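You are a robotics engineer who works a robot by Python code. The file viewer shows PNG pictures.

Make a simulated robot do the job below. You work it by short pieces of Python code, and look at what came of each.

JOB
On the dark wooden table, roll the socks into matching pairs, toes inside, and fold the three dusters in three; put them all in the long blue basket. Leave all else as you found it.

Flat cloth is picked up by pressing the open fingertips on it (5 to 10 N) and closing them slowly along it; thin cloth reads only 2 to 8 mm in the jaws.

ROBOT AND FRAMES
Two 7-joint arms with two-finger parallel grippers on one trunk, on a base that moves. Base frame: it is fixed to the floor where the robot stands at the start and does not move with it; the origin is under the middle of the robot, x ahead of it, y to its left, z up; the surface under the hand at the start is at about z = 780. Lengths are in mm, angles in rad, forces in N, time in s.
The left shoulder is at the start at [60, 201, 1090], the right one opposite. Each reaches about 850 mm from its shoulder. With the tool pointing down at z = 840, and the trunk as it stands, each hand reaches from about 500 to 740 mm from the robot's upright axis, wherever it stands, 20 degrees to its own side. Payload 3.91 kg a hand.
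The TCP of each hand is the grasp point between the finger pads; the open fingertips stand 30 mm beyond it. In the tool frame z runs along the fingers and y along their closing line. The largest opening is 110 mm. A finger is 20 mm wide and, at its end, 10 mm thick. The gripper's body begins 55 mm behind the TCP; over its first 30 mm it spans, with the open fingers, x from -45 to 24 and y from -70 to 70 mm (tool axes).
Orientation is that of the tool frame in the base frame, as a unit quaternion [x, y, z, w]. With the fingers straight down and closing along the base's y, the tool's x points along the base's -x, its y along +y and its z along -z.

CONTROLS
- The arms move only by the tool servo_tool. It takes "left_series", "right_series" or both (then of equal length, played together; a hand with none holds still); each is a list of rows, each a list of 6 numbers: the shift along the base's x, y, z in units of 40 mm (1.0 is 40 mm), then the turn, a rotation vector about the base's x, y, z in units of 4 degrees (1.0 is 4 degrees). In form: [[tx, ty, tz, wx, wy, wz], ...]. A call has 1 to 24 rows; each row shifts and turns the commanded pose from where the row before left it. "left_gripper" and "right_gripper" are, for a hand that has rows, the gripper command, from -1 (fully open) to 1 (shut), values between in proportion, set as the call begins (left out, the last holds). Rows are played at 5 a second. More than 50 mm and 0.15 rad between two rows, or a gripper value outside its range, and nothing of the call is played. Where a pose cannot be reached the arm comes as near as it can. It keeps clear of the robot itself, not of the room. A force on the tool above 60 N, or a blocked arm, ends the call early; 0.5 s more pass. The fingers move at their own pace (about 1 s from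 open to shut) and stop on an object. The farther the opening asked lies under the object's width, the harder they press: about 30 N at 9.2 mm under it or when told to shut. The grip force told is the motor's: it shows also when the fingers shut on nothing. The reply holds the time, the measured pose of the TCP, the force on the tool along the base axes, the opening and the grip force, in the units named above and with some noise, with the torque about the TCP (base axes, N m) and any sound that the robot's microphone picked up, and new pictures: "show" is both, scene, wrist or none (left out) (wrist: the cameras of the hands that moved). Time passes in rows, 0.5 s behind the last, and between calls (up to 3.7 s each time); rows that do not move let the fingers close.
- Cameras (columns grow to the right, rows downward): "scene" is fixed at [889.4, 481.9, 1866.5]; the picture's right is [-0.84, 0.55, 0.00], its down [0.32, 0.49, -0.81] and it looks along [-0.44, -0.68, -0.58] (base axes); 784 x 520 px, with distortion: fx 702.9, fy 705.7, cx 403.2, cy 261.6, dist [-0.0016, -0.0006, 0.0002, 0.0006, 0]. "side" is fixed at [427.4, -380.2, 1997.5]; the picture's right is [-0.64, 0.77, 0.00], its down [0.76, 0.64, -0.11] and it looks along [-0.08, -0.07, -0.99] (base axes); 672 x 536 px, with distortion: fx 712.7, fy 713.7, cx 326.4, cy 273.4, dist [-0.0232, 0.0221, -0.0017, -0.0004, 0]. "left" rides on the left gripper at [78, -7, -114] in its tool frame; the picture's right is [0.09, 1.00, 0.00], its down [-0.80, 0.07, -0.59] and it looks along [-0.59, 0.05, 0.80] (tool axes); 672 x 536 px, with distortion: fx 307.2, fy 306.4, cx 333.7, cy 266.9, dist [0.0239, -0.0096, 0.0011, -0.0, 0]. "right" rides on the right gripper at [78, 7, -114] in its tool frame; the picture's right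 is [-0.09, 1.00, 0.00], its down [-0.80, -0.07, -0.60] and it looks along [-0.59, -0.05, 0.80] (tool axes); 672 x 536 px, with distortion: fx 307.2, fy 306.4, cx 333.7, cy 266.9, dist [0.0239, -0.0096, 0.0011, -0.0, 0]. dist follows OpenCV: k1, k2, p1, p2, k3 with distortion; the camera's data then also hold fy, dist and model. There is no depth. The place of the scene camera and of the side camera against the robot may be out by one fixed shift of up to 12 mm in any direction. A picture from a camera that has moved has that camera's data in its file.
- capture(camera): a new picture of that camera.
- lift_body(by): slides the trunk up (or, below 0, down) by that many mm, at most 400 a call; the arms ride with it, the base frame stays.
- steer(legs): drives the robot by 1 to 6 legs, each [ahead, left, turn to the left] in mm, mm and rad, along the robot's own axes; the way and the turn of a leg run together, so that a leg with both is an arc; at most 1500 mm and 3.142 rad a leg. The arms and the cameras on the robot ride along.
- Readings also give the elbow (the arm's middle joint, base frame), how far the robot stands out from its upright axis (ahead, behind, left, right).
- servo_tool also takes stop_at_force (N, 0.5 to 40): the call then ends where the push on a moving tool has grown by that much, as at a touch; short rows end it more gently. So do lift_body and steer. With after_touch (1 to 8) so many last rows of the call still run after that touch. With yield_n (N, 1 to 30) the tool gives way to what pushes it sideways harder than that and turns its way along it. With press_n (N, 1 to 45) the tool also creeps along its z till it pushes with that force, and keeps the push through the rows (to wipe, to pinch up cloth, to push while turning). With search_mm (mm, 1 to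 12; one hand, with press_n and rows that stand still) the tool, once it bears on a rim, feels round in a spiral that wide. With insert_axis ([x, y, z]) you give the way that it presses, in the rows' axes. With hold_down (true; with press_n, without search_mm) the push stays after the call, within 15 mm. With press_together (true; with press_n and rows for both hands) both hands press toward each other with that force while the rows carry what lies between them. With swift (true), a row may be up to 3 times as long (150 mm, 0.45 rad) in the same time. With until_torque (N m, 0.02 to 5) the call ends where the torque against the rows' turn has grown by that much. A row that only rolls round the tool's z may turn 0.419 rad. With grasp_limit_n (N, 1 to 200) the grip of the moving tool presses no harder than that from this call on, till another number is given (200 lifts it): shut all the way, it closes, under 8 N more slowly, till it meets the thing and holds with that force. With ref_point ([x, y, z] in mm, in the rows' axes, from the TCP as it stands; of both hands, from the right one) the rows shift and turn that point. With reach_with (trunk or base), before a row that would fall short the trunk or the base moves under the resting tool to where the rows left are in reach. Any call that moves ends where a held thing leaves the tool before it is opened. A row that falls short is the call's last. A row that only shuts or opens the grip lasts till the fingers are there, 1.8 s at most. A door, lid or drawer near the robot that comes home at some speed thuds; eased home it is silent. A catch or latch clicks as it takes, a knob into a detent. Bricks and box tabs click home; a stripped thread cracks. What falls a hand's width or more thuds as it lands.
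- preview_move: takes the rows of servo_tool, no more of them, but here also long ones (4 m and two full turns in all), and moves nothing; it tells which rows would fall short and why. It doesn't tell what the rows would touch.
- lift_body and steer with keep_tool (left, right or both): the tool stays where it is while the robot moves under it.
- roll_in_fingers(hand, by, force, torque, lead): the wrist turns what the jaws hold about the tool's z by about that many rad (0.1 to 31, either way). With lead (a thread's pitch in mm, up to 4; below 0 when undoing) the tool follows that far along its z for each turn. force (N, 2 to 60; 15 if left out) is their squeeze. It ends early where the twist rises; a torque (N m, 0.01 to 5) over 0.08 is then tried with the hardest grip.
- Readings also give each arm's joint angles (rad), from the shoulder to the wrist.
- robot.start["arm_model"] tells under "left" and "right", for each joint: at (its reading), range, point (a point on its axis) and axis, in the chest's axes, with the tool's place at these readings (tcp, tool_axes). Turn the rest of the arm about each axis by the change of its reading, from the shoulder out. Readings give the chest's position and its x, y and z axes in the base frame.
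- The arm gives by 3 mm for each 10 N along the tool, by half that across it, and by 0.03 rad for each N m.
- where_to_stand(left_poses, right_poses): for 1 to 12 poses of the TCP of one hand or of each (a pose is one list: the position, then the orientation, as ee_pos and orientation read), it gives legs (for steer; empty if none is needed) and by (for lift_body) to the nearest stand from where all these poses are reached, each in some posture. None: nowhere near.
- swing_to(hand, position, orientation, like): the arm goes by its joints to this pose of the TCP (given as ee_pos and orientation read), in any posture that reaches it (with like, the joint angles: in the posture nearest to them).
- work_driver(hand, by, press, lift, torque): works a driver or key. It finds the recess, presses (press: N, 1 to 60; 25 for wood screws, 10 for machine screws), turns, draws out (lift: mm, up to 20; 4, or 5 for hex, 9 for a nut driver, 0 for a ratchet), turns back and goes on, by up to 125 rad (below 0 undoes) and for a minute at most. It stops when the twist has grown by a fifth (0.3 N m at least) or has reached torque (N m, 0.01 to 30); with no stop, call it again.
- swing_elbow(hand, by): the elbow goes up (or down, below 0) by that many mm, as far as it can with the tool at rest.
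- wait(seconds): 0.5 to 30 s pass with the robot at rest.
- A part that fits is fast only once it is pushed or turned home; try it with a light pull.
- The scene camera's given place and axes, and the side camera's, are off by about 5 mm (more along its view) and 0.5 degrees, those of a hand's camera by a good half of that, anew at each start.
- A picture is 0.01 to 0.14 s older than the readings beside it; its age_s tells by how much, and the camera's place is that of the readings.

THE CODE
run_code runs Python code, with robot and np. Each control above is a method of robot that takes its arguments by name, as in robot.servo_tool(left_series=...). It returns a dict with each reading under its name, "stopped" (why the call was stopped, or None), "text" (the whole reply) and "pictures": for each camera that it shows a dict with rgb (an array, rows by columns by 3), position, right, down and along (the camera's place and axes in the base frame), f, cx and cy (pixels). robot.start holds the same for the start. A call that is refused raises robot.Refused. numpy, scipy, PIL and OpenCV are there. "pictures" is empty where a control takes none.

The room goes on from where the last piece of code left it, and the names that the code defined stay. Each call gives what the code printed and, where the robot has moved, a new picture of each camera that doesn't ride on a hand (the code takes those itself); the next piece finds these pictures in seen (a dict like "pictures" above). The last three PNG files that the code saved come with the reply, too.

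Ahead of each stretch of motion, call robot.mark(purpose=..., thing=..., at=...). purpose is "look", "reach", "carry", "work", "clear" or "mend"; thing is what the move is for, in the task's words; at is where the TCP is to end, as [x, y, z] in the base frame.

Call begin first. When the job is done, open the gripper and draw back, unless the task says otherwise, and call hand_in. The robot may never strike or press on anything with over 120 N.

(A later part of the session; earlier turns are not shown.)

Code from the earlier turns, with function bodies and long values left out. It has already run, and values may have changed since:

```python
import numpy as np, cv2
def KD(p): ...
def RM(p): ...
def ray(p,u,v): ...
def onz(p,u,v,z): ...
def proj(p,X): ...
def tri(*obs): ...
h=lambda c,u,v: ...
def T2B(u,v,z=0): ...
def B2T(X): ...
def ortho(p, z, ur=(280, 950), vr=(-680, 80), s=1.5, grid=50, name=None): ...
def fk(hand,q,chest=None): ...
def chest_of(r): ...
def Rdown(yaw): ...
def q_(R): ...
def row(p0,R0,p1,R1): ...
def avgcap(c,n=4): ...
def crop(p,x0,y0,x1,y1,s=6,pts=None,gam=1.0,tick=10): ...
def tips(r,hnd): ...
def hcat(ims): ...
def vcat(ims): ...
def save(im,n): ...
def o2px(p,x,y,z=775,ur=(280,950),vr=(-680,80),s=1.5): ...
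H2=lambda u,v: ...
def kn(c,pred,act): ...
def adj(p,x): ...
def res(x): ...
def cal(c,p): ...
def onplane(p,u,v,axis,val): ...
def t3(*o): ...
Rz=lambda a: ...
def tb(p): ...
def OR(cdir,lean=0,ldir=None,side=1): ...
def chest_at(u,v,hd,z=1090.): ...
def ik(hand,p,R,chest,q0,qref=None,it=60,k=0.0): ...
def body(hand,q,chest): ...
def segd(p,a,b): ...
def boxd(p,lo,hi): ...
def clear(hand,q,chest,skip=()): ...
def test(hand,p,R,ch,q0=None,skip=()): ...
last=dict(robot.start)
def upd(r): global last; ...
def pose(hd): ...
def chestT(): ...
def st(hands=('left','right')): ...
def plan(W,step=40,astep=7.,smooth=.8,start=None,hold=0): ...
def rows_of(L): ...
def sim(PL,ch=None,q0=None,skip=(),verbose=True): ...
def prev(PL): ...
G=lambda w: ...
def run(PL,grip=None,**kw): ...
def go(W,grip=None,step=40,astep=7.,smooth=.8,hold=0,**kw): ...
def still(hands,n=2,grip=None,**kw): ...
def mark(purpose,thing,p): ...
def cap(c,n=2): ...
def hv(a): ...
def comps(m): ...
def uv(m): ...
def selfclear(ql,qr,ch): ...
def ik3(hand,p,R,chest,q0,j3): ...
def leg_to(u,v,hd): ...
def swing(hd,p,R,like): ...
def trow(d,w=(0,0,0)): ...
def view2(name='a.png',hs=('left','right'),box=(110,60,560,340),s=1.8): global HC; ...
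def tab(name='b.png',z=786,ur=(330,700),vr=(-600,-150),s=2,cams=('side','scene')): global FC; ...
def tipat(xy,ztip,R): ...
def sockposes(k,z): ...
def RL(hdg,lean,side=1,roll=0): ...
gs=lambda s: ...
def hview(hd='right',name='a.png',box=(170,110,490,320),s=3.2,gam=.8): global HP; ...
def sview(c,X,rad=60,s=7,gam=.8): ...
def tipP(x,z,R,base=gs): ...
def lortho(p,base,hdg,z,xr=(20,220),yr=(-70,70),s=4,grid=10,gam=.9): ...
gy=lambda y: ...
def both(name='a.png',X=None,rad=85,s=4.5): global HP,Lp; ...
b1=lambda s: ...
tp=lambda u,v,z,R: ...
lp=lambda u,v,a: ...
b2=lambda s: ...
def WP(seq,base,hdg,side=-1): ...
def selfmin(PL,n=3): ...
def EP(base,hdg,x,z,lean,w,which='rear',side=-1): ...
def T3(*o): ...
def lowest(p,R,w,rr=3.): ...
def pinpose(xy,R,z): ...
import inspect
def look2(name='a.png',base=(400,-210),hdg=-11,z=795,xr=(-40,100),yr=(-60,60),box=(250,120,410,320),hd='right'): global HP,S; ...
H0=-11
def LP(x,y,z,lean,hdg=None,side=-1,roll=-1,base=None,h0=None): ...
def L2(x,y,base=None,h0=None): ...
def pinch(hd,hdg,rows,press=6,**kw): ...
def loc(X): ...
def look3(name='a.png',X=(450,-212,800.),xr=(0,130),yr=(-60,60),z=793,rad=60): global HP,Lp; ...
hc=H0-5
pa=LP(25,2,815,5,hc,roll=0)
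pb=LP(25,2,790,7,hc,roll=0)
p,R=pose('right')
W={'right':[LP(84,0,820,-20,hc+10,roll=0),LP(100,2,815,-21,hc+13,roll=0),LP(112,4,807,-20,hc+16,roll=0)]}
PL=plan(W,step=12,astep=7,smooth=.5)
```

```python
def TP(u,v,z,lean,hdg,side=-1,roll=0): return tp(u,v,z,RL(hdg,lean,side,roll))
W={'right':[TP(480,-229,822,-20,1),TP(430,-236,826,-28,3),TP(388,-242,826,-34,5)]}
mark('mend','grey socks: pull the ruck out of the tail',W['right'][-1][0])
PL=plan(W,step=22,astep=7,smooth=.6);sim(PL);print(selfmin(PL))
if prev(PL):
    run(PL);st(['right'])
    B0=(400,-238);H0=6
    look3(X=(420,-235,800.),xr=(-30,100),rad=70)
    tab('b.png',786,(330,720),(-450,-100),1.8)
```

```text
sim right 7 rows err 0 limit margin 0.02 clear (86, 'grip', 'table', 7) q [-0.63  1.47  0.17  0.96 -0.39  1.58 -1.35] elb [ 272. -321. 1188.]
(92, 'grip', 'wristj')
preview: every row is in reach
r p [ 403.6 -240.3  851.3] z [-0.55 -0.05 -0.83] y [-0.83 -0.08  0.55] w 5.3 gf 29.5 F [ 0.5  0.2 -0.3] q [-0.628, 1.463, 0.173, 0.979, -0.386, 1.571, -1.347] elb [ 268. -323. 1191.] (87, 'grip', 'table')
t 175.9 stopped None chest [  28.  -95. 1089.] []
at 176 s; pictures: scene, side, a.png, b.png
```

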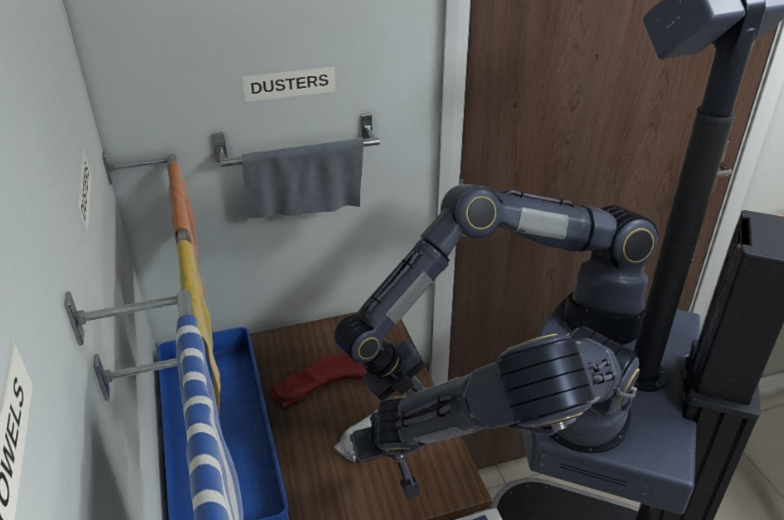

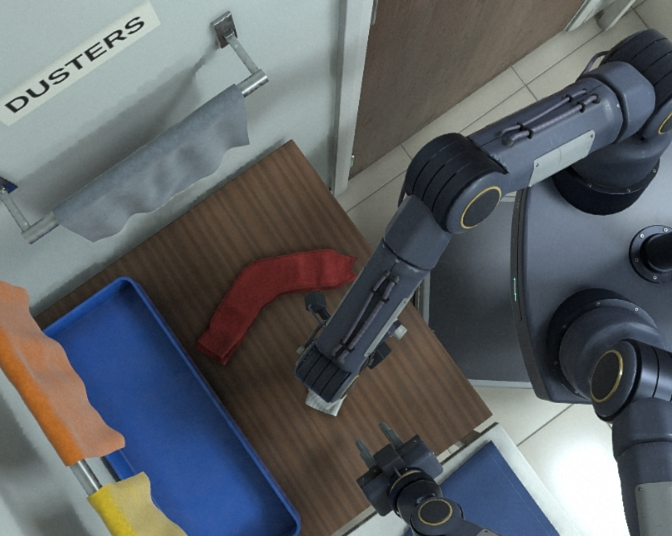

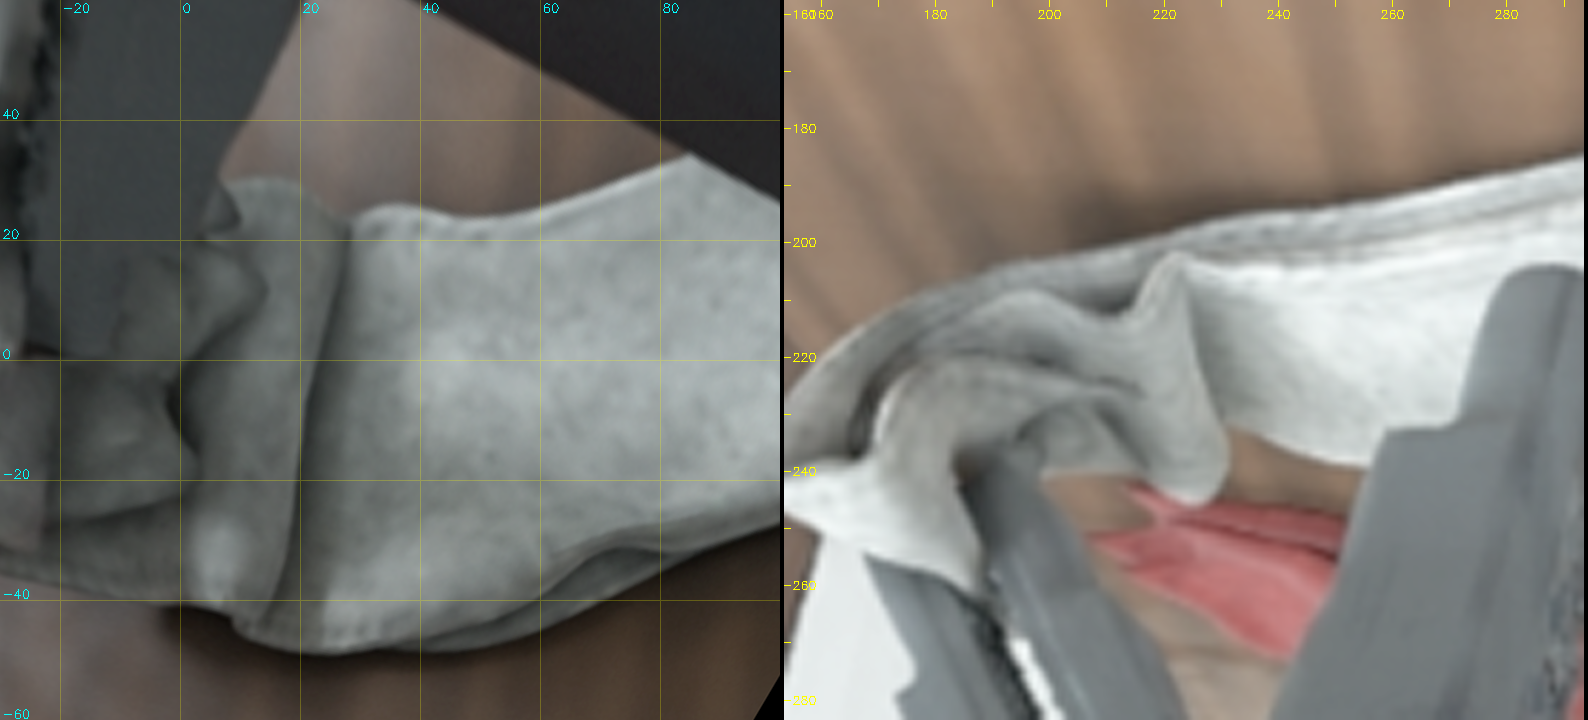

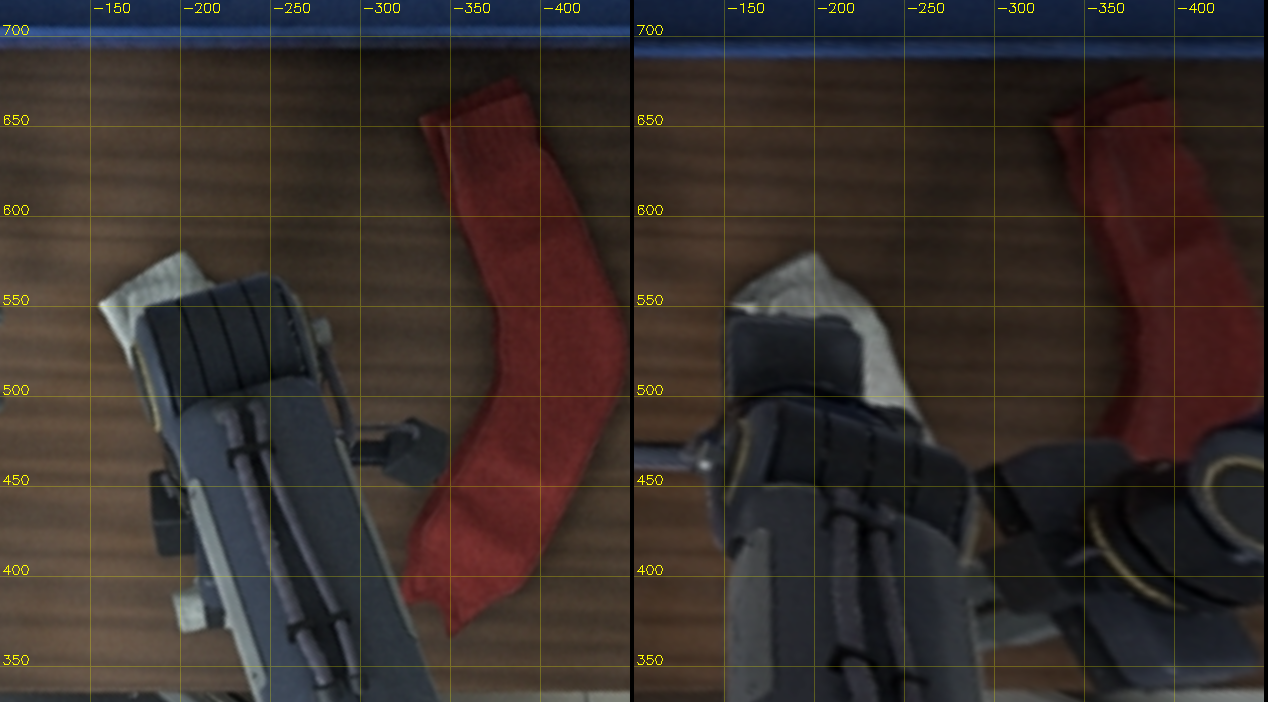

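```python
W={'right':[TP(440,-232,885,-20,7),TP(520,-212,965,0,9),TP(580,-197,1032,14,10)]}
mark('mend','grey socks: let the tail hang out straight',W['right'][-1][0])
PL=plan(W,step=36,astep=7,smooth=.7);sim(PL);print(selfmin(PL))
if prev(PL):
    run(PL);st(['right'])
    Lp=cap('left',3);HP=cap('right',3);save(hcat([Lp['rgb'],HP['rgb']]),'a.png')
    save(sview('scene',np.array([580,-197,920.]),110,4),'b.png')
```

```text
sim right 9 rows err 0 limit margin 0.44 clear (86, 'grip', 'table', 0) q [-0.76  1.19  0.25  0.75 -0.49  1.26 -1.42] elb [ 228. -304. 1281.]
(93, 'grip', 'wristj')
preview: every row is in reach
r p [ 573.4 -198.5 1060.9] z [ 0.23  0.04 -0.97] y [-0.96 -0.17 -0.24] w 5.1 gf 29.9 F [ 0.   0.  -0.4] q [-0.763, 1.197, 0.253, 0.74, -0.483, 1.274, -1.426] elb [ 227. -305. 1279.] (138, 'grip', 'yellow')
t 178.3 stopped None chest [  28.  -95. 1089.] []
at 180 s; pictures: scene, side, a.png, b.png
```

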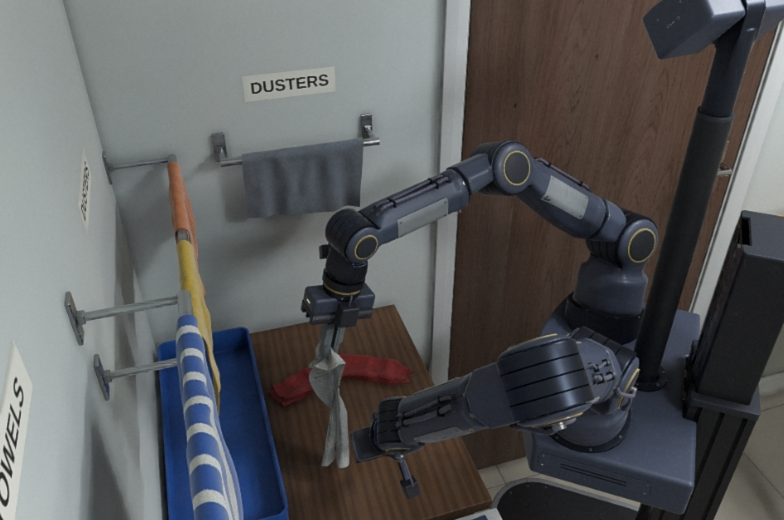

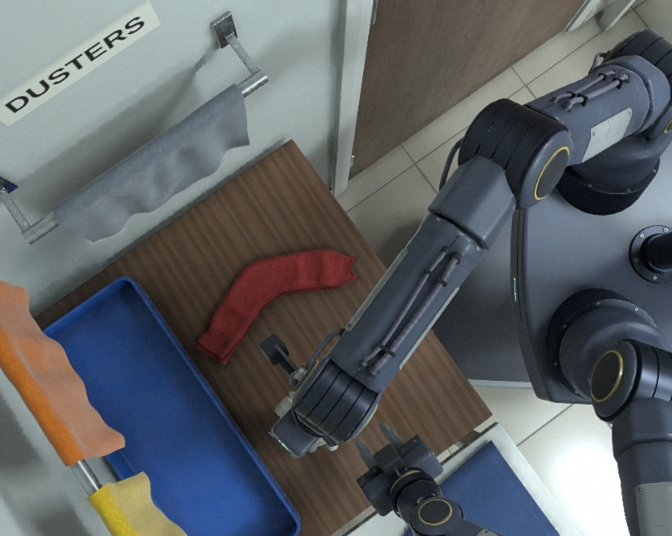

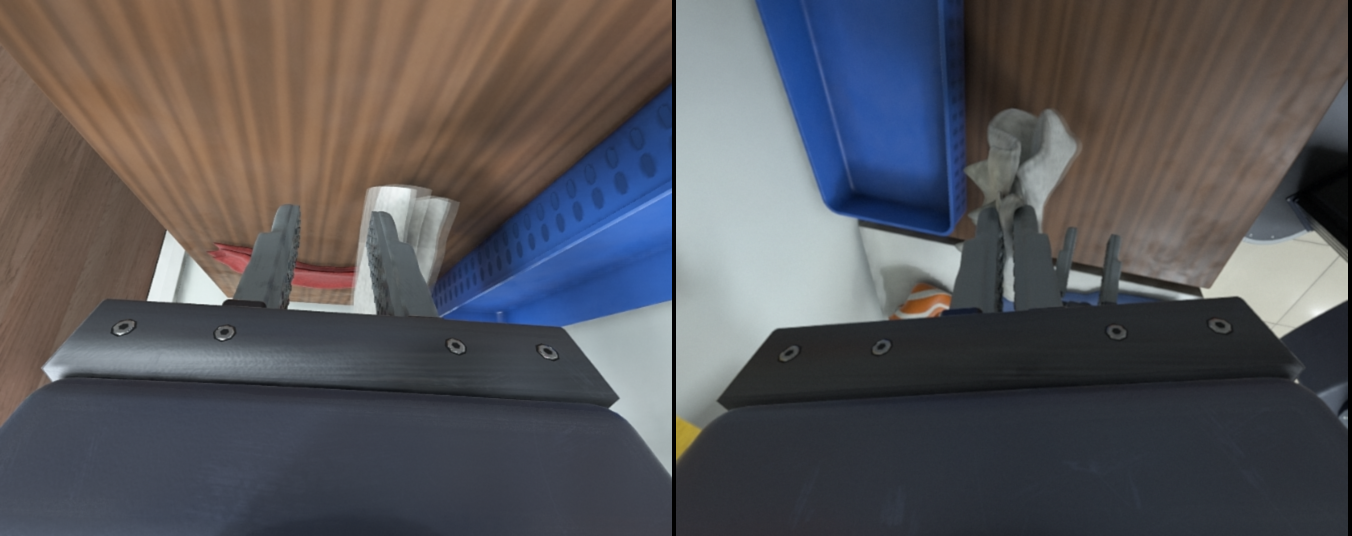

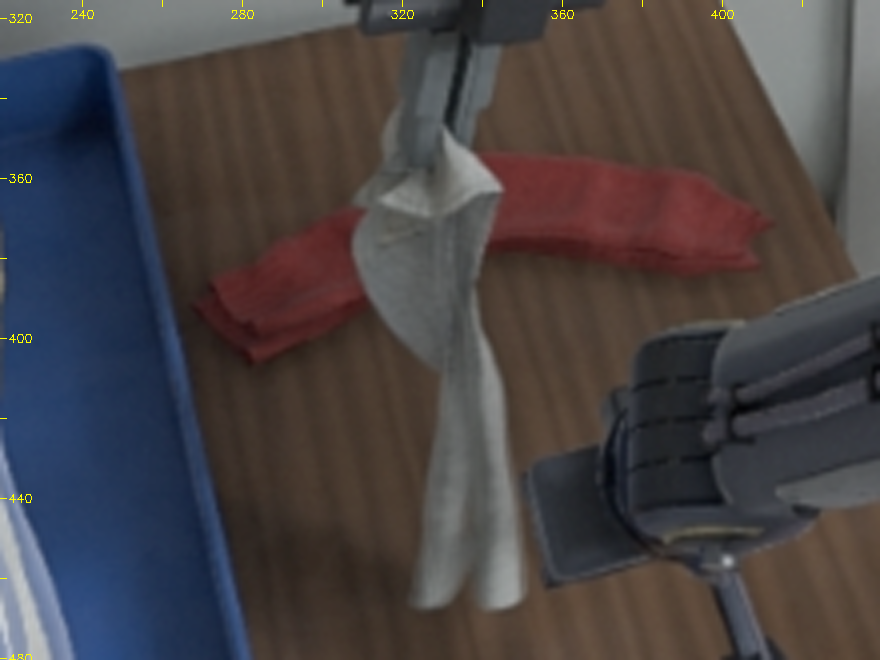

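```python
Lp=cap('left',2);HP=cap('right',2);SC=cap('scene',2)
save(hcat([crop(Lp,320,150,500,320,4,tick=20),crop(HP,260,80,440,250,4,tick=20),crop(SC,290,330,380,480,4.5,tick=20)]),'a.png')
print(T3((Lp,395,188),(SC,345,467)),T3((Lp,440,198),(SC,328,467)))
```

```text
(array([ 569. , -138.1,  807.7]), [7.9, 7.9]) (array([ 601.4, -142.9,  811.5]), [5.6, 5.6])
at 182 s; pictures: a.png
```

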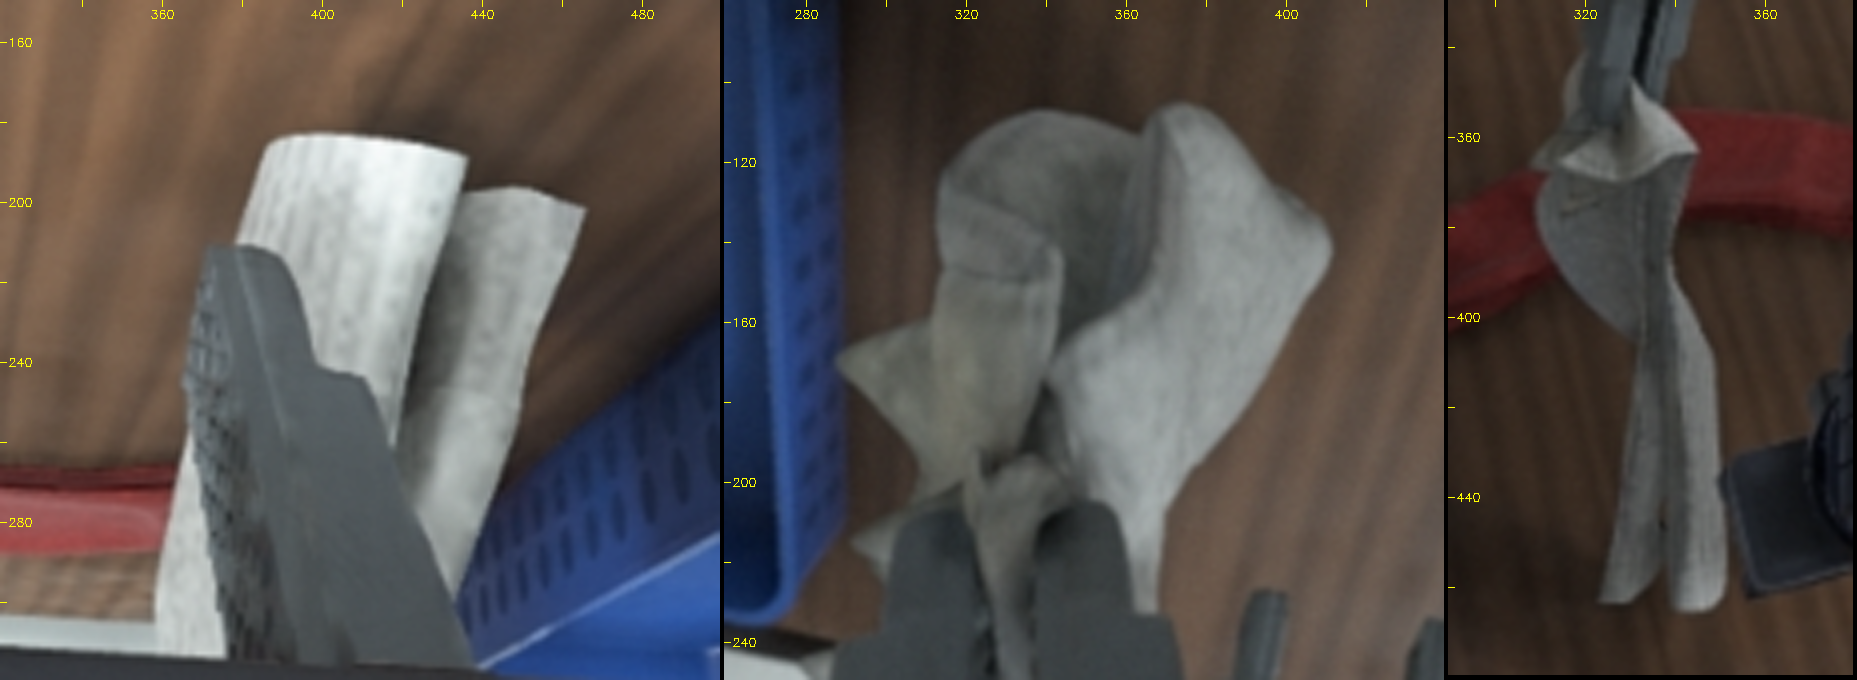

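```python
W={'right':[TP(556,-207,1000,10,12),TP(495,-232,938,-2,12),TP(443,-246,884,-16,8),TP(408,-239,848,-27,3),TP(384,-228,829,-34,0)]}
mark('mend','grey socks: lay the tail flat again',W['right'][-1][0])
PL=plan(W,step=30,astep=7,smooth=.7);sim(PL);print(selfmin(PL))
if prev(PL):
    run(PL);st(['right'])
    B0=(400,-228);H0=0
    look3(X=(420,-228,800.),xr=(-30,100),rad=70)
    tab('b.png',786,(330,720),(-450,-100),1.8)
```

```text
sim right 11 rows err 0 limit margin 0.45 clear (89, 'grip', 'table', 11) q [-0.63  1.46  0.17  0.99 -0.33  1.56 -1.27] elb [ 270. -321. 1193.]
(91, 'grip', 'wristj')
preview: every row is in reach
r p [ 399.7 -228.4  853.5] z [-0.56 -0.   -0.83] y [-0.83  0.    0.56] w 4.8 gf 29.7 F [-0.1  0.2 -0.3] q [-0.634, 1.452, 0.173, 1.0, -0.339, 1.553, -1.262] elb [ 267. -322. 1195.] (89, 'grip', 'table')
t 184.1 stopped None chest [  28.  -95. 1089.] []
at 184 s; pictures: scene, side, a.png, b.png
```

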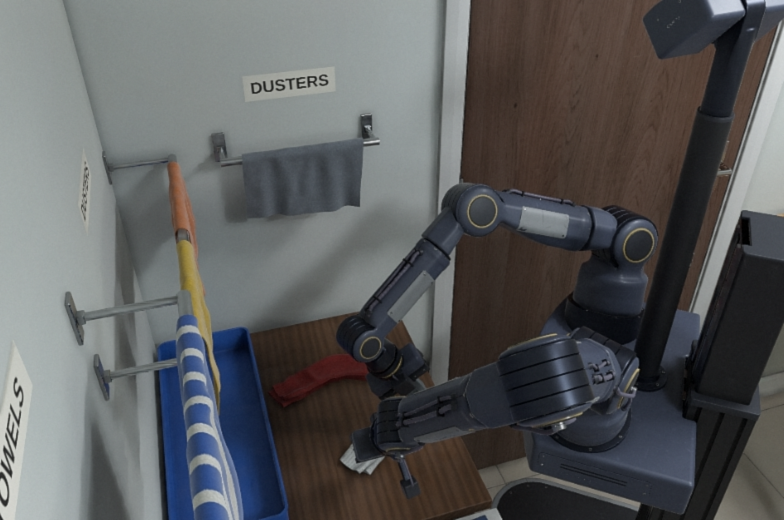

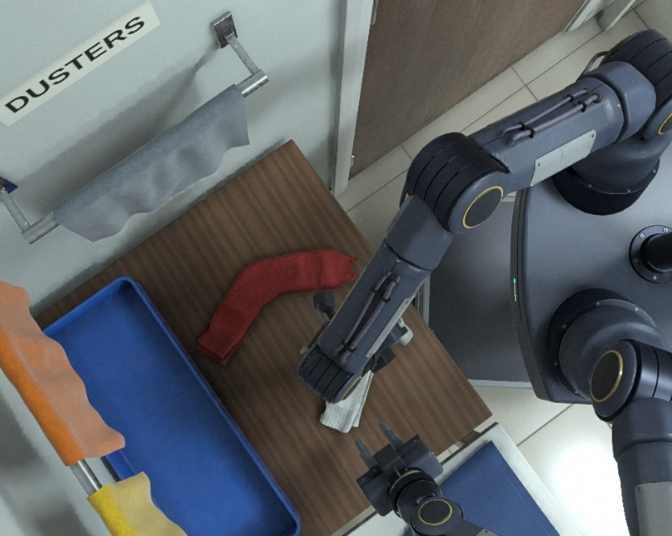

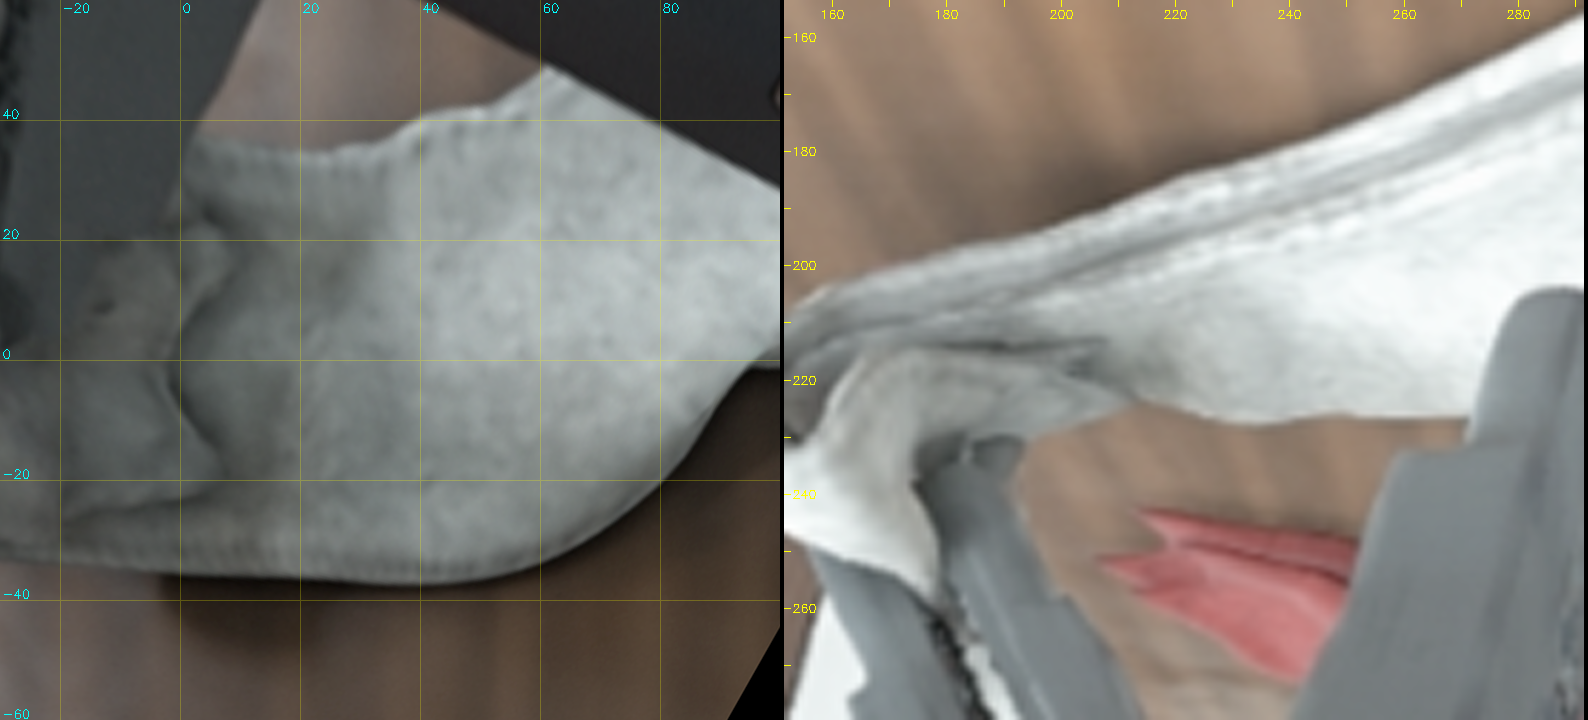

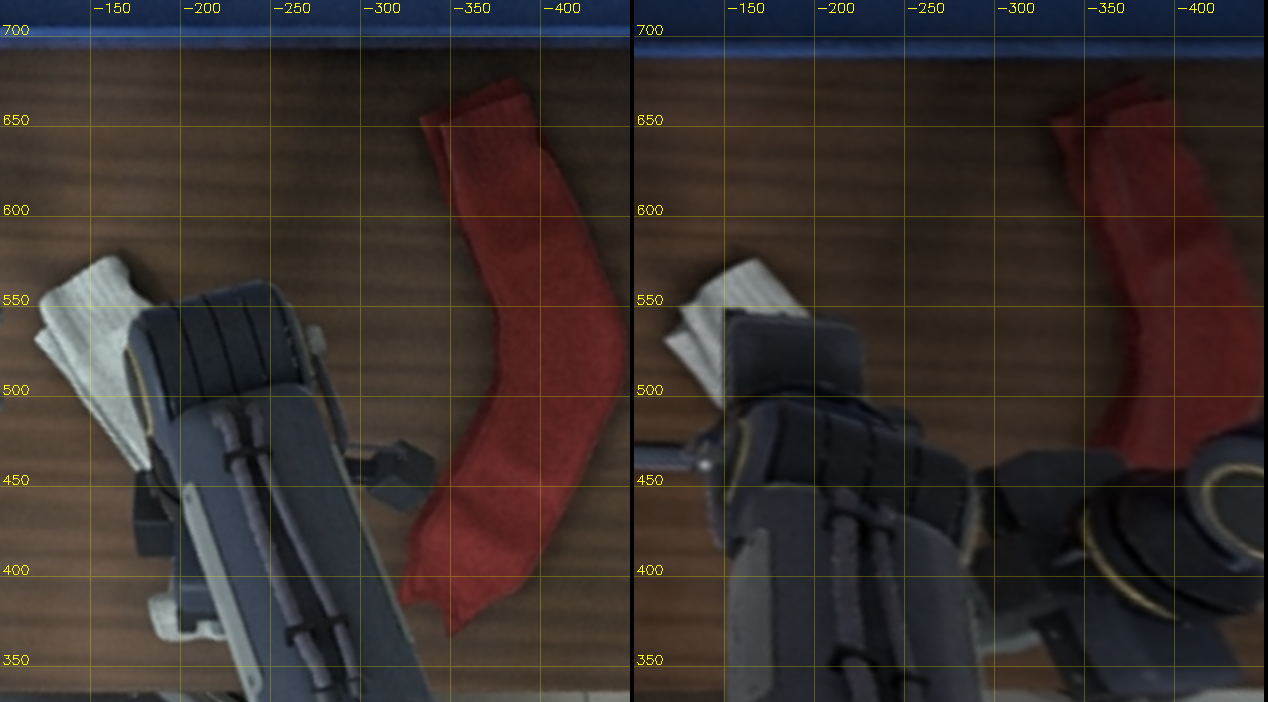

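```python
W={'right':[TP(400,-229,824,-37,2),TP(414,-229,817,-37,5),TP(430,-227,810,-35,8),TP(445,-224,803,-33,12)]}
mark('work','grey socks: roll one turn on',W['right'][-1][0])
PL=plan(W,step=10,astep=7,smooth=.5);sim(PL);print(selfmin(PL))
if prev(PL):
    run(PL);st(['right'])
    look3(X=(435,-228,800.),xr=(-20,110),rad=60)
```

```text
sim right 8 rows err 0 limit margin 0.22 clear (64, 'grip', 'table', 8) q [-0.71  1.74  0.16  0.46 -0.43  1.79 -1.53] elb [ 287. -270. 1109.]
(64, 'grip', 'wristj')
preview: every row is in reach
r p [ 462.1 -220.2  828.1] z [-0.53 -0.11 -0.84] y [-0.82 -0.18  0.55] w 4.8 gf 29.8 F [ 0.4 -0.1 -0.2] q [-0.714, 1.749, 0.157, 0.443, -0.426, 1.796, -1.534] elb [ 285. -269. 1108.] (64, 'grip', 'table')
t 186.2 stopped None chest [  28.  -95. 1089.] []
at 186 s; pictures: scene, side, a.png
```

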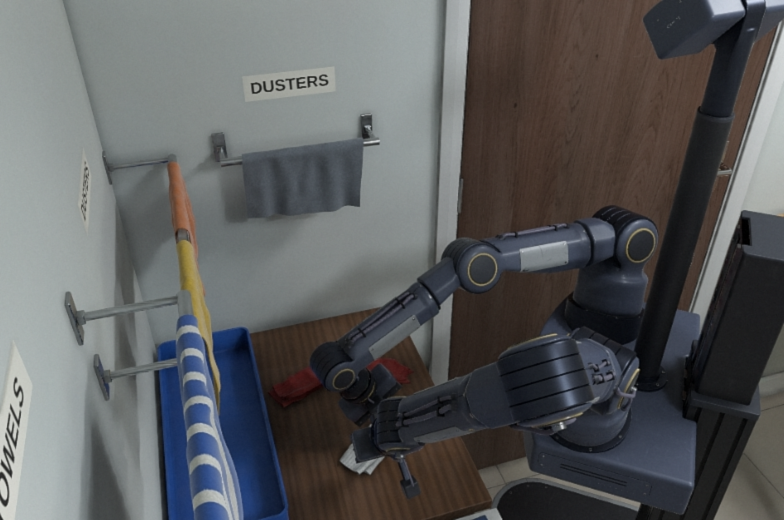

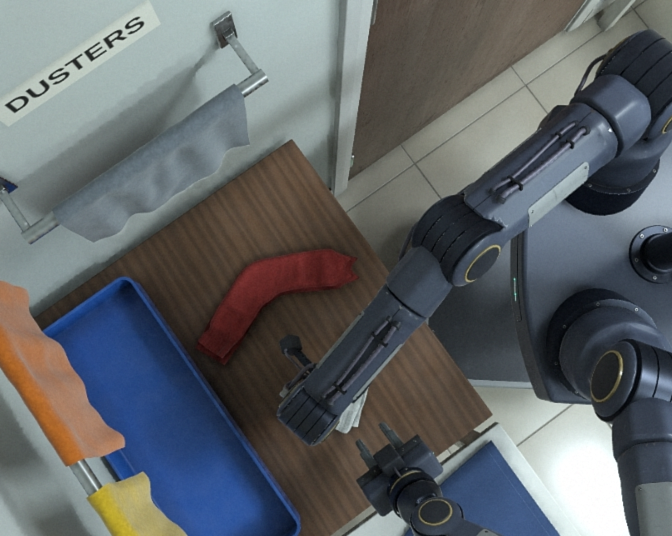

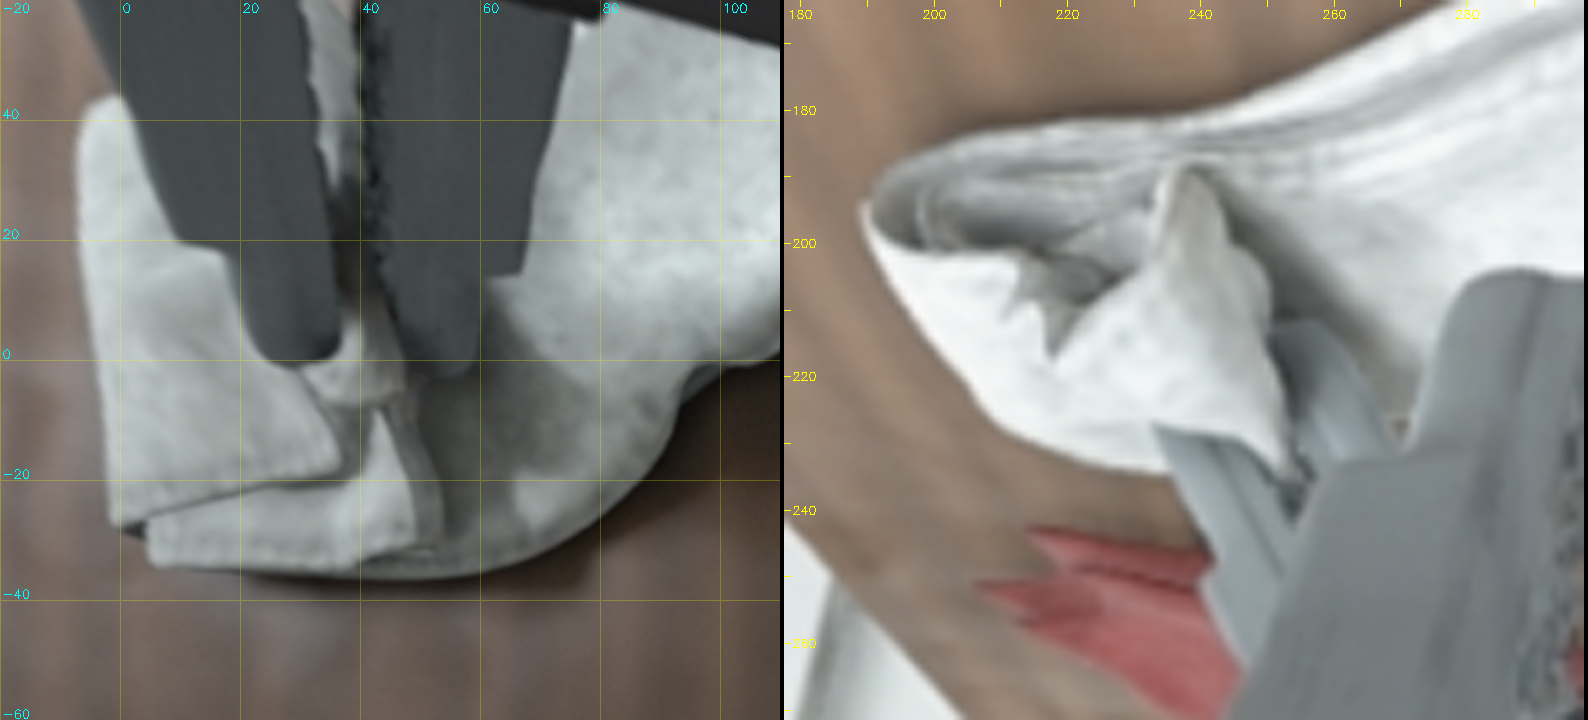

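```python
p,R=pose('right');t=p+30*R[:,2];b=(t[0],t[1])
seq=[(1,804,-27,18),(3,805,-20,34),(5,805,-13,44),(7,807,-8,44),(7,822,-4,44),(2,845,0,44)]
L=[pose('right')]+[EP(b,12,x,z,l,w) for x,z,l,w in seq]
mark('clear','grey socks: let go after the second turn',L[-1][0])
run({'right':L},{'right':44});st(['right'])
look3(X=(435,-228,800.),xr=(-20,110),rad=60)
```

```text
r p [ 468.8 -218.7  874.7] z [ 0.  0. -1.] y [-0.98 -0.21 -0.  ] w 43.9 gf 0.0 F [ 0.2 -0.   0.2] q [-0.672, 1.237, 0.166, 1.271, -0.508, 0.949, -1.339] elb [ 236. -328. 1261.] (148, 'grip', 'table')
t 187.8 stopped None chest [  28.  -95. 1089.] []
at 188 s; pictures: scene, side, a.png
```

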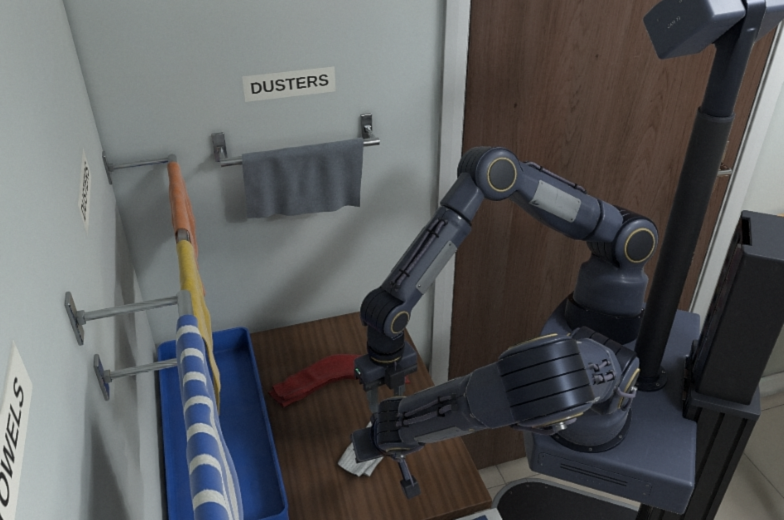

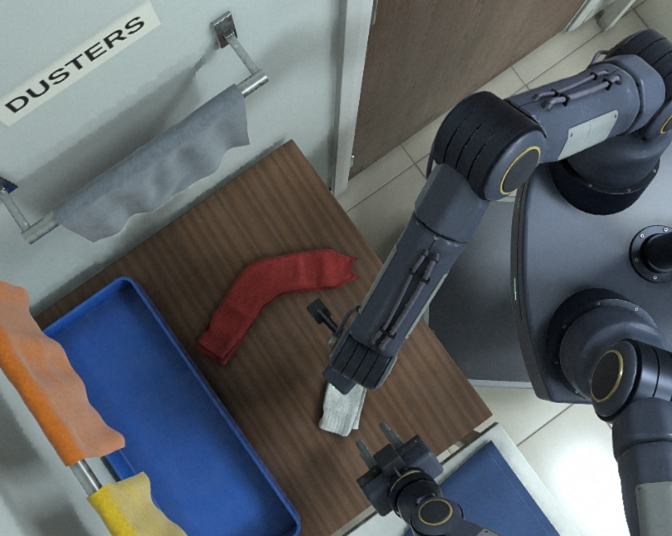

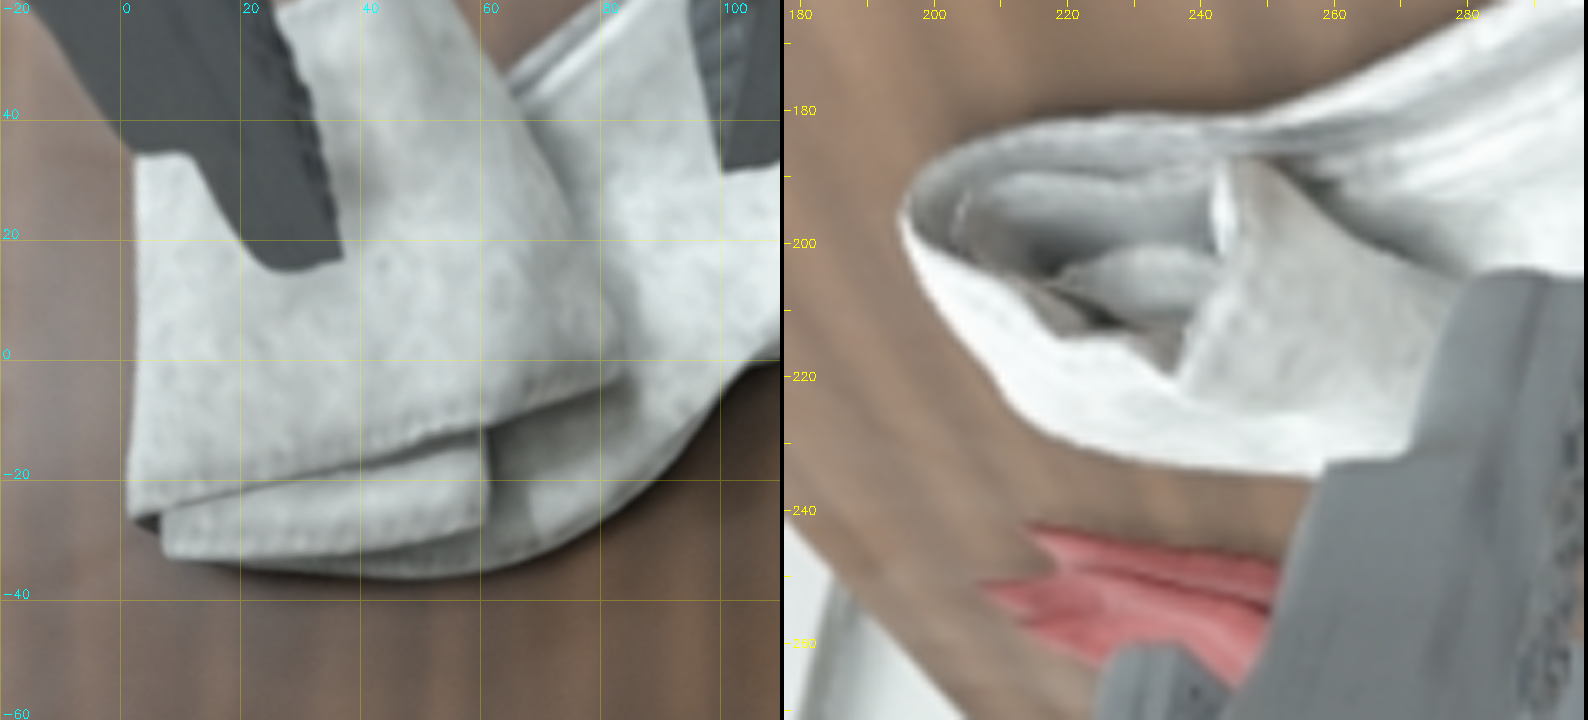

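```python
def TL(u,v,z,lean,hdg,roll=0): return tp(u,v,z,RL(hdg,lean,1,roll))
Wl=[TL(460,-170,860,0,0,15),TL(411,-218,830,4,0),TL(411,-218,786,6,0),TL(424,-218,786,6,0),TL(435,-214,822,-8,8),TL(466,-204,838,-25,20),TL(495,-193,825,-36,32),TL(508,-188,808,-36,40)]
Wr=[TP(470,-290,870,0,5,-1,-15),TP(470,-345,875,0,0,-1,-30)]+[(None,None)]*6
PL=plan({'left':Wl,'right':Wr},step=25);sim(PL);print(selfmin(PL))
ch=chestT();q=None
for w in Wl:
    pass
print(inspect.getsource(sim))
```

```text
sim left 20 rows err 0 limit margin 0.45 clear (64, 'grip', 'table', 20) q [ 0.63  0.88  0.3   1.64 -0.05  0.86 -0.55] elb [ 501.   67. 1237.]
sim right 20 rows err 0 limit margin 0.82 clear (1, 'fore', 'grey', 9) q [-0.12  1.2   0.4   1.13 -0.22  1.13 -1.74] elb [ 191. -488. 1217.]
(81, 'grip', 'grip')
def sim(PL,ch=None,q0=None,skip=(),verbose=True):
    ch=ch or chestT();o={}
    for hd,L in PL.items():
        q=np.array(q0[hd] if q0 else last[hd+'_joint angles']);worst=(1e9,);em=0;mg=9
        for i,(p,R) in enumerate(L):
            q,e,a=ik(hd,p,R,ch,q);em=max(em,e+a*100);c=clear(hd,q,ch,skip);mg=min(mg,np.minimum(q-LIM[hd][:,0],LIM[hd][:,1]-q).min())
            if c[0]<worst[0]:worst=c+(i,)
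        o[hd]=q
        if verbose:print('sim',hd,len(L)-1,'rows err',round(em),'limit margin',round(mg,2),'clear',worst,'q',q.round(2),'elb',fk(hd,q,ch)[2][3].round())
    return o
at 188 s; pictures: none, as the robot has not moved
```

```python
Wl=[TL(480,-135,868,0,0,22),TL(430,-195,850,2,0,7),TL(411,-218,822,4,0)]
for cand in [TP(415,-335,880,0,-15,-1,-14),TP(400,-335,880,6,-15,-1,-18),TP(400,-340,880,10,-20,-1,-16)]:
    Wr=[TP(440,-275,866,0,0,-1,-6),cand,cand]
    PL=plan({'left':Wl,'right':Wr},step=30);sim(PL);print(selfmin(PL))
```

```text
sim left 9 rows err 0 limit margin 0.42 clear (122, 'grip', 'table', 9) q [-0.36  0.76 -0.21  2.13 -0.76  0.38  0.02] elb [ 376. -103. 1346.]
sim right 9 rows err 0 limit margin 0.82 clear (71, 'wristj', 'grey', 8) q [-0.31  0.95  0.19  1.56 -0.31  0.81 -1.29] elb [ 162. -442. 1303.]
(54, 'wrist', 'grip')
sim left 9 rows err 0 limit margin 0.42 clear (122, 'grip', 'table', 9) q [-0.36  0.76 -0.21  2.13 -0.76  0.38  0.02] elb [ 376. -103. 1346.]
sim right 9 rows err 0 limit margin 0.82 clear (54, 'elbow', 'rwall', 8) q [-0.22  0.88  0.23  1.72 -0.32  0.62 -1.34] elb [ 137. -461. 1313.]
(59, 'wrist', 'grip')
sim left 9 rows err 0 limit margin 0.42 clear (122, 'grip', 'table', 9) q [-0.36  0.76 -0.21  2.13 -0.76  0.38  0.02] elb [ 376. -102. 1346.]
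sim right 9 rows err 0 limit margin 0.82 clear (71, 'elbow', 'rwall', 8) q [-0.29  0.84  0.15  1.8  -0.36  0.48 -1.21] elb [ 133. -444. 1328.]
(57, 'wrist', 'grip')
at 188 s; pictures: none, as the robot has not moved
```

```python
mark('reach','grey socks: rear crease of the bundle',TL(411,-218,786,6,0)[0])
if prev(PL):
    run(PL,{'left':30});st(['left','right'])
    def look4(name='a.png',X=(450,-212,800.),xr=(0,130),yr=(-60,60),z=793,rad=60):
        global HP,Lp
        HP=cap('right',4);Lp=cap('left',4);u,v=proj(HP,tb(np.array(X)))[0]
        save(hcat([lortho(Lp,B0,H0,z,xr,yr,6),crop(HP,int(u-rad),int(v-rad*.9),int(u+rad),int(v+rad*.9),400/rad,gam=.7,tick=10)]),name)
    look4(X=(435,-220,800.),xr=(-25,105),yr=(-50,70),rad=70)
```

```text
preview: every row is in reach
l p [ 409.1 -218.1  851.8] z [ 0.07  0.   -1.  ] y [ 1.   -0.01  0.07] w 29.8 gf 0.1 F [-0.2  0.1  0. ] q [-0.34, 0.757, -0.195, 2.138, -0.778, 0.38, 0.023] elb [ 376. -101. 1347.] (122, 'grip', 'table')
r p [ 392.6 -347.1  908.6] z [ 0.25  0.2  -0.95] y [-0.93  0.34 -0.17] w 43.9 gf 0.0 F [ 0.6  0.2 -0.3] q [-0.3, 0.834, 0.152, 1.803, -0.37, 0.483, -1.199] elb [ 131. -445. 1328.] (70, 'elbow', 'rwall')
t 190.5 stopped None chest [  27.  -97. 1089.] []
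at 191 s; pictures: scene, side, a.png
```

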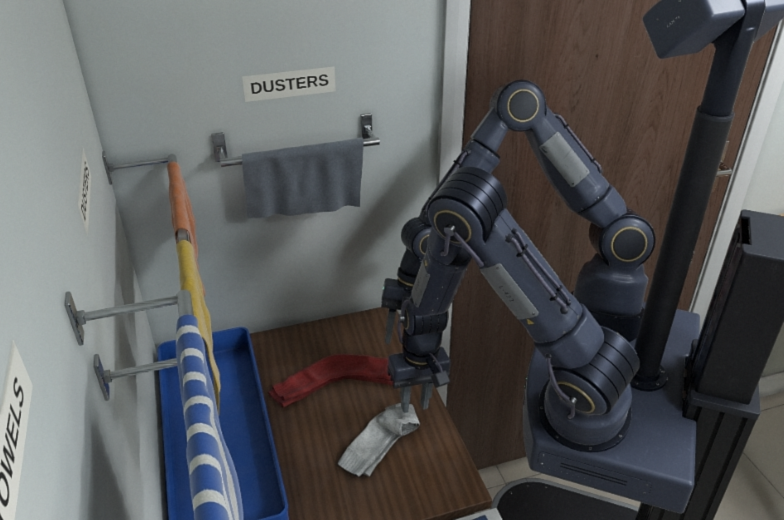

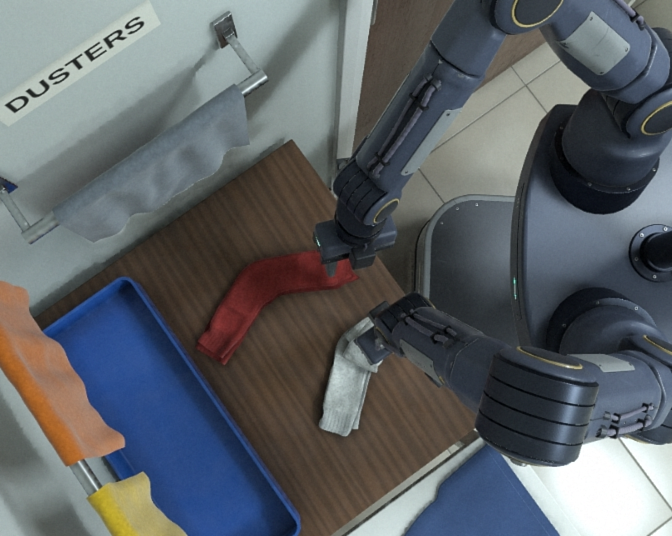

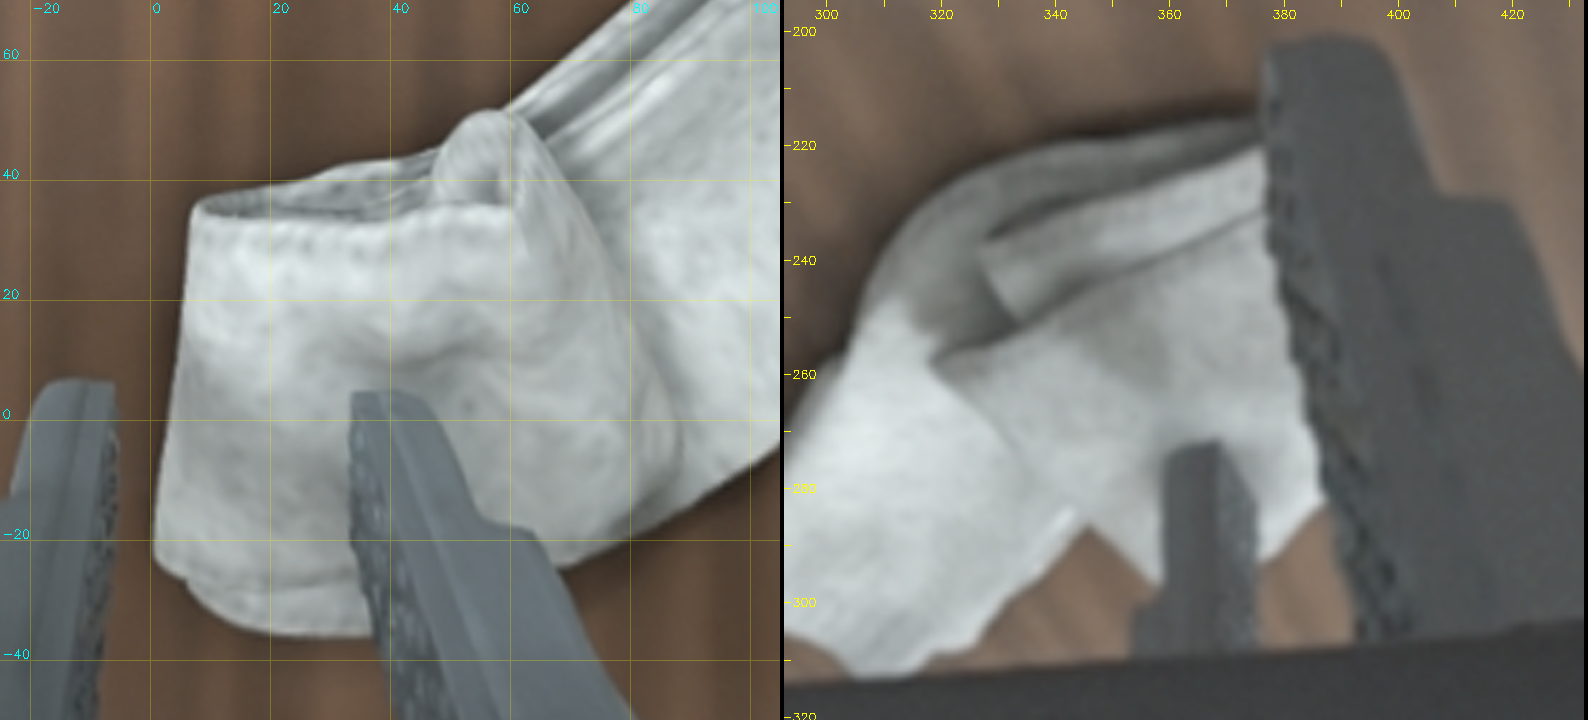

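```python
go({'left':[TL(410.5,-222,790,9,-5)]},{'left':33},step=14,smooth=.4)
still(['left'],4,press_n=6);st(['left'])
look4('b.png',X=(435,-220,800.),xr=(-25,105),yr=(-50,70),rad=70)
F=last['left_force'] if 'left_force' in last else None
print([k for k in last if 'force' in k])
```

```text
l p [ 406.2 -221.8  818.3] z [ 0.16 -0.01 -0.99] y [ 0.98 -0.09  0.16] w 32.8 gf 0.2 F [-0.2  0.6  2.6] q [-0.564, 0.935, -0.428, 2.159, -0.916, 0.152, 0.195] elb [ 335. -170. 1328.] (84, 'grip', 'table')
t 192.8 stopped None chest [  27.  -97. 1089.] []
['left_contact_force', 'left_finger_force', 'right_contact_force', 'right_finger_force', 'left_mean force', 'right_mean force']
at 193 s; pictures: scene, side, b.png
```

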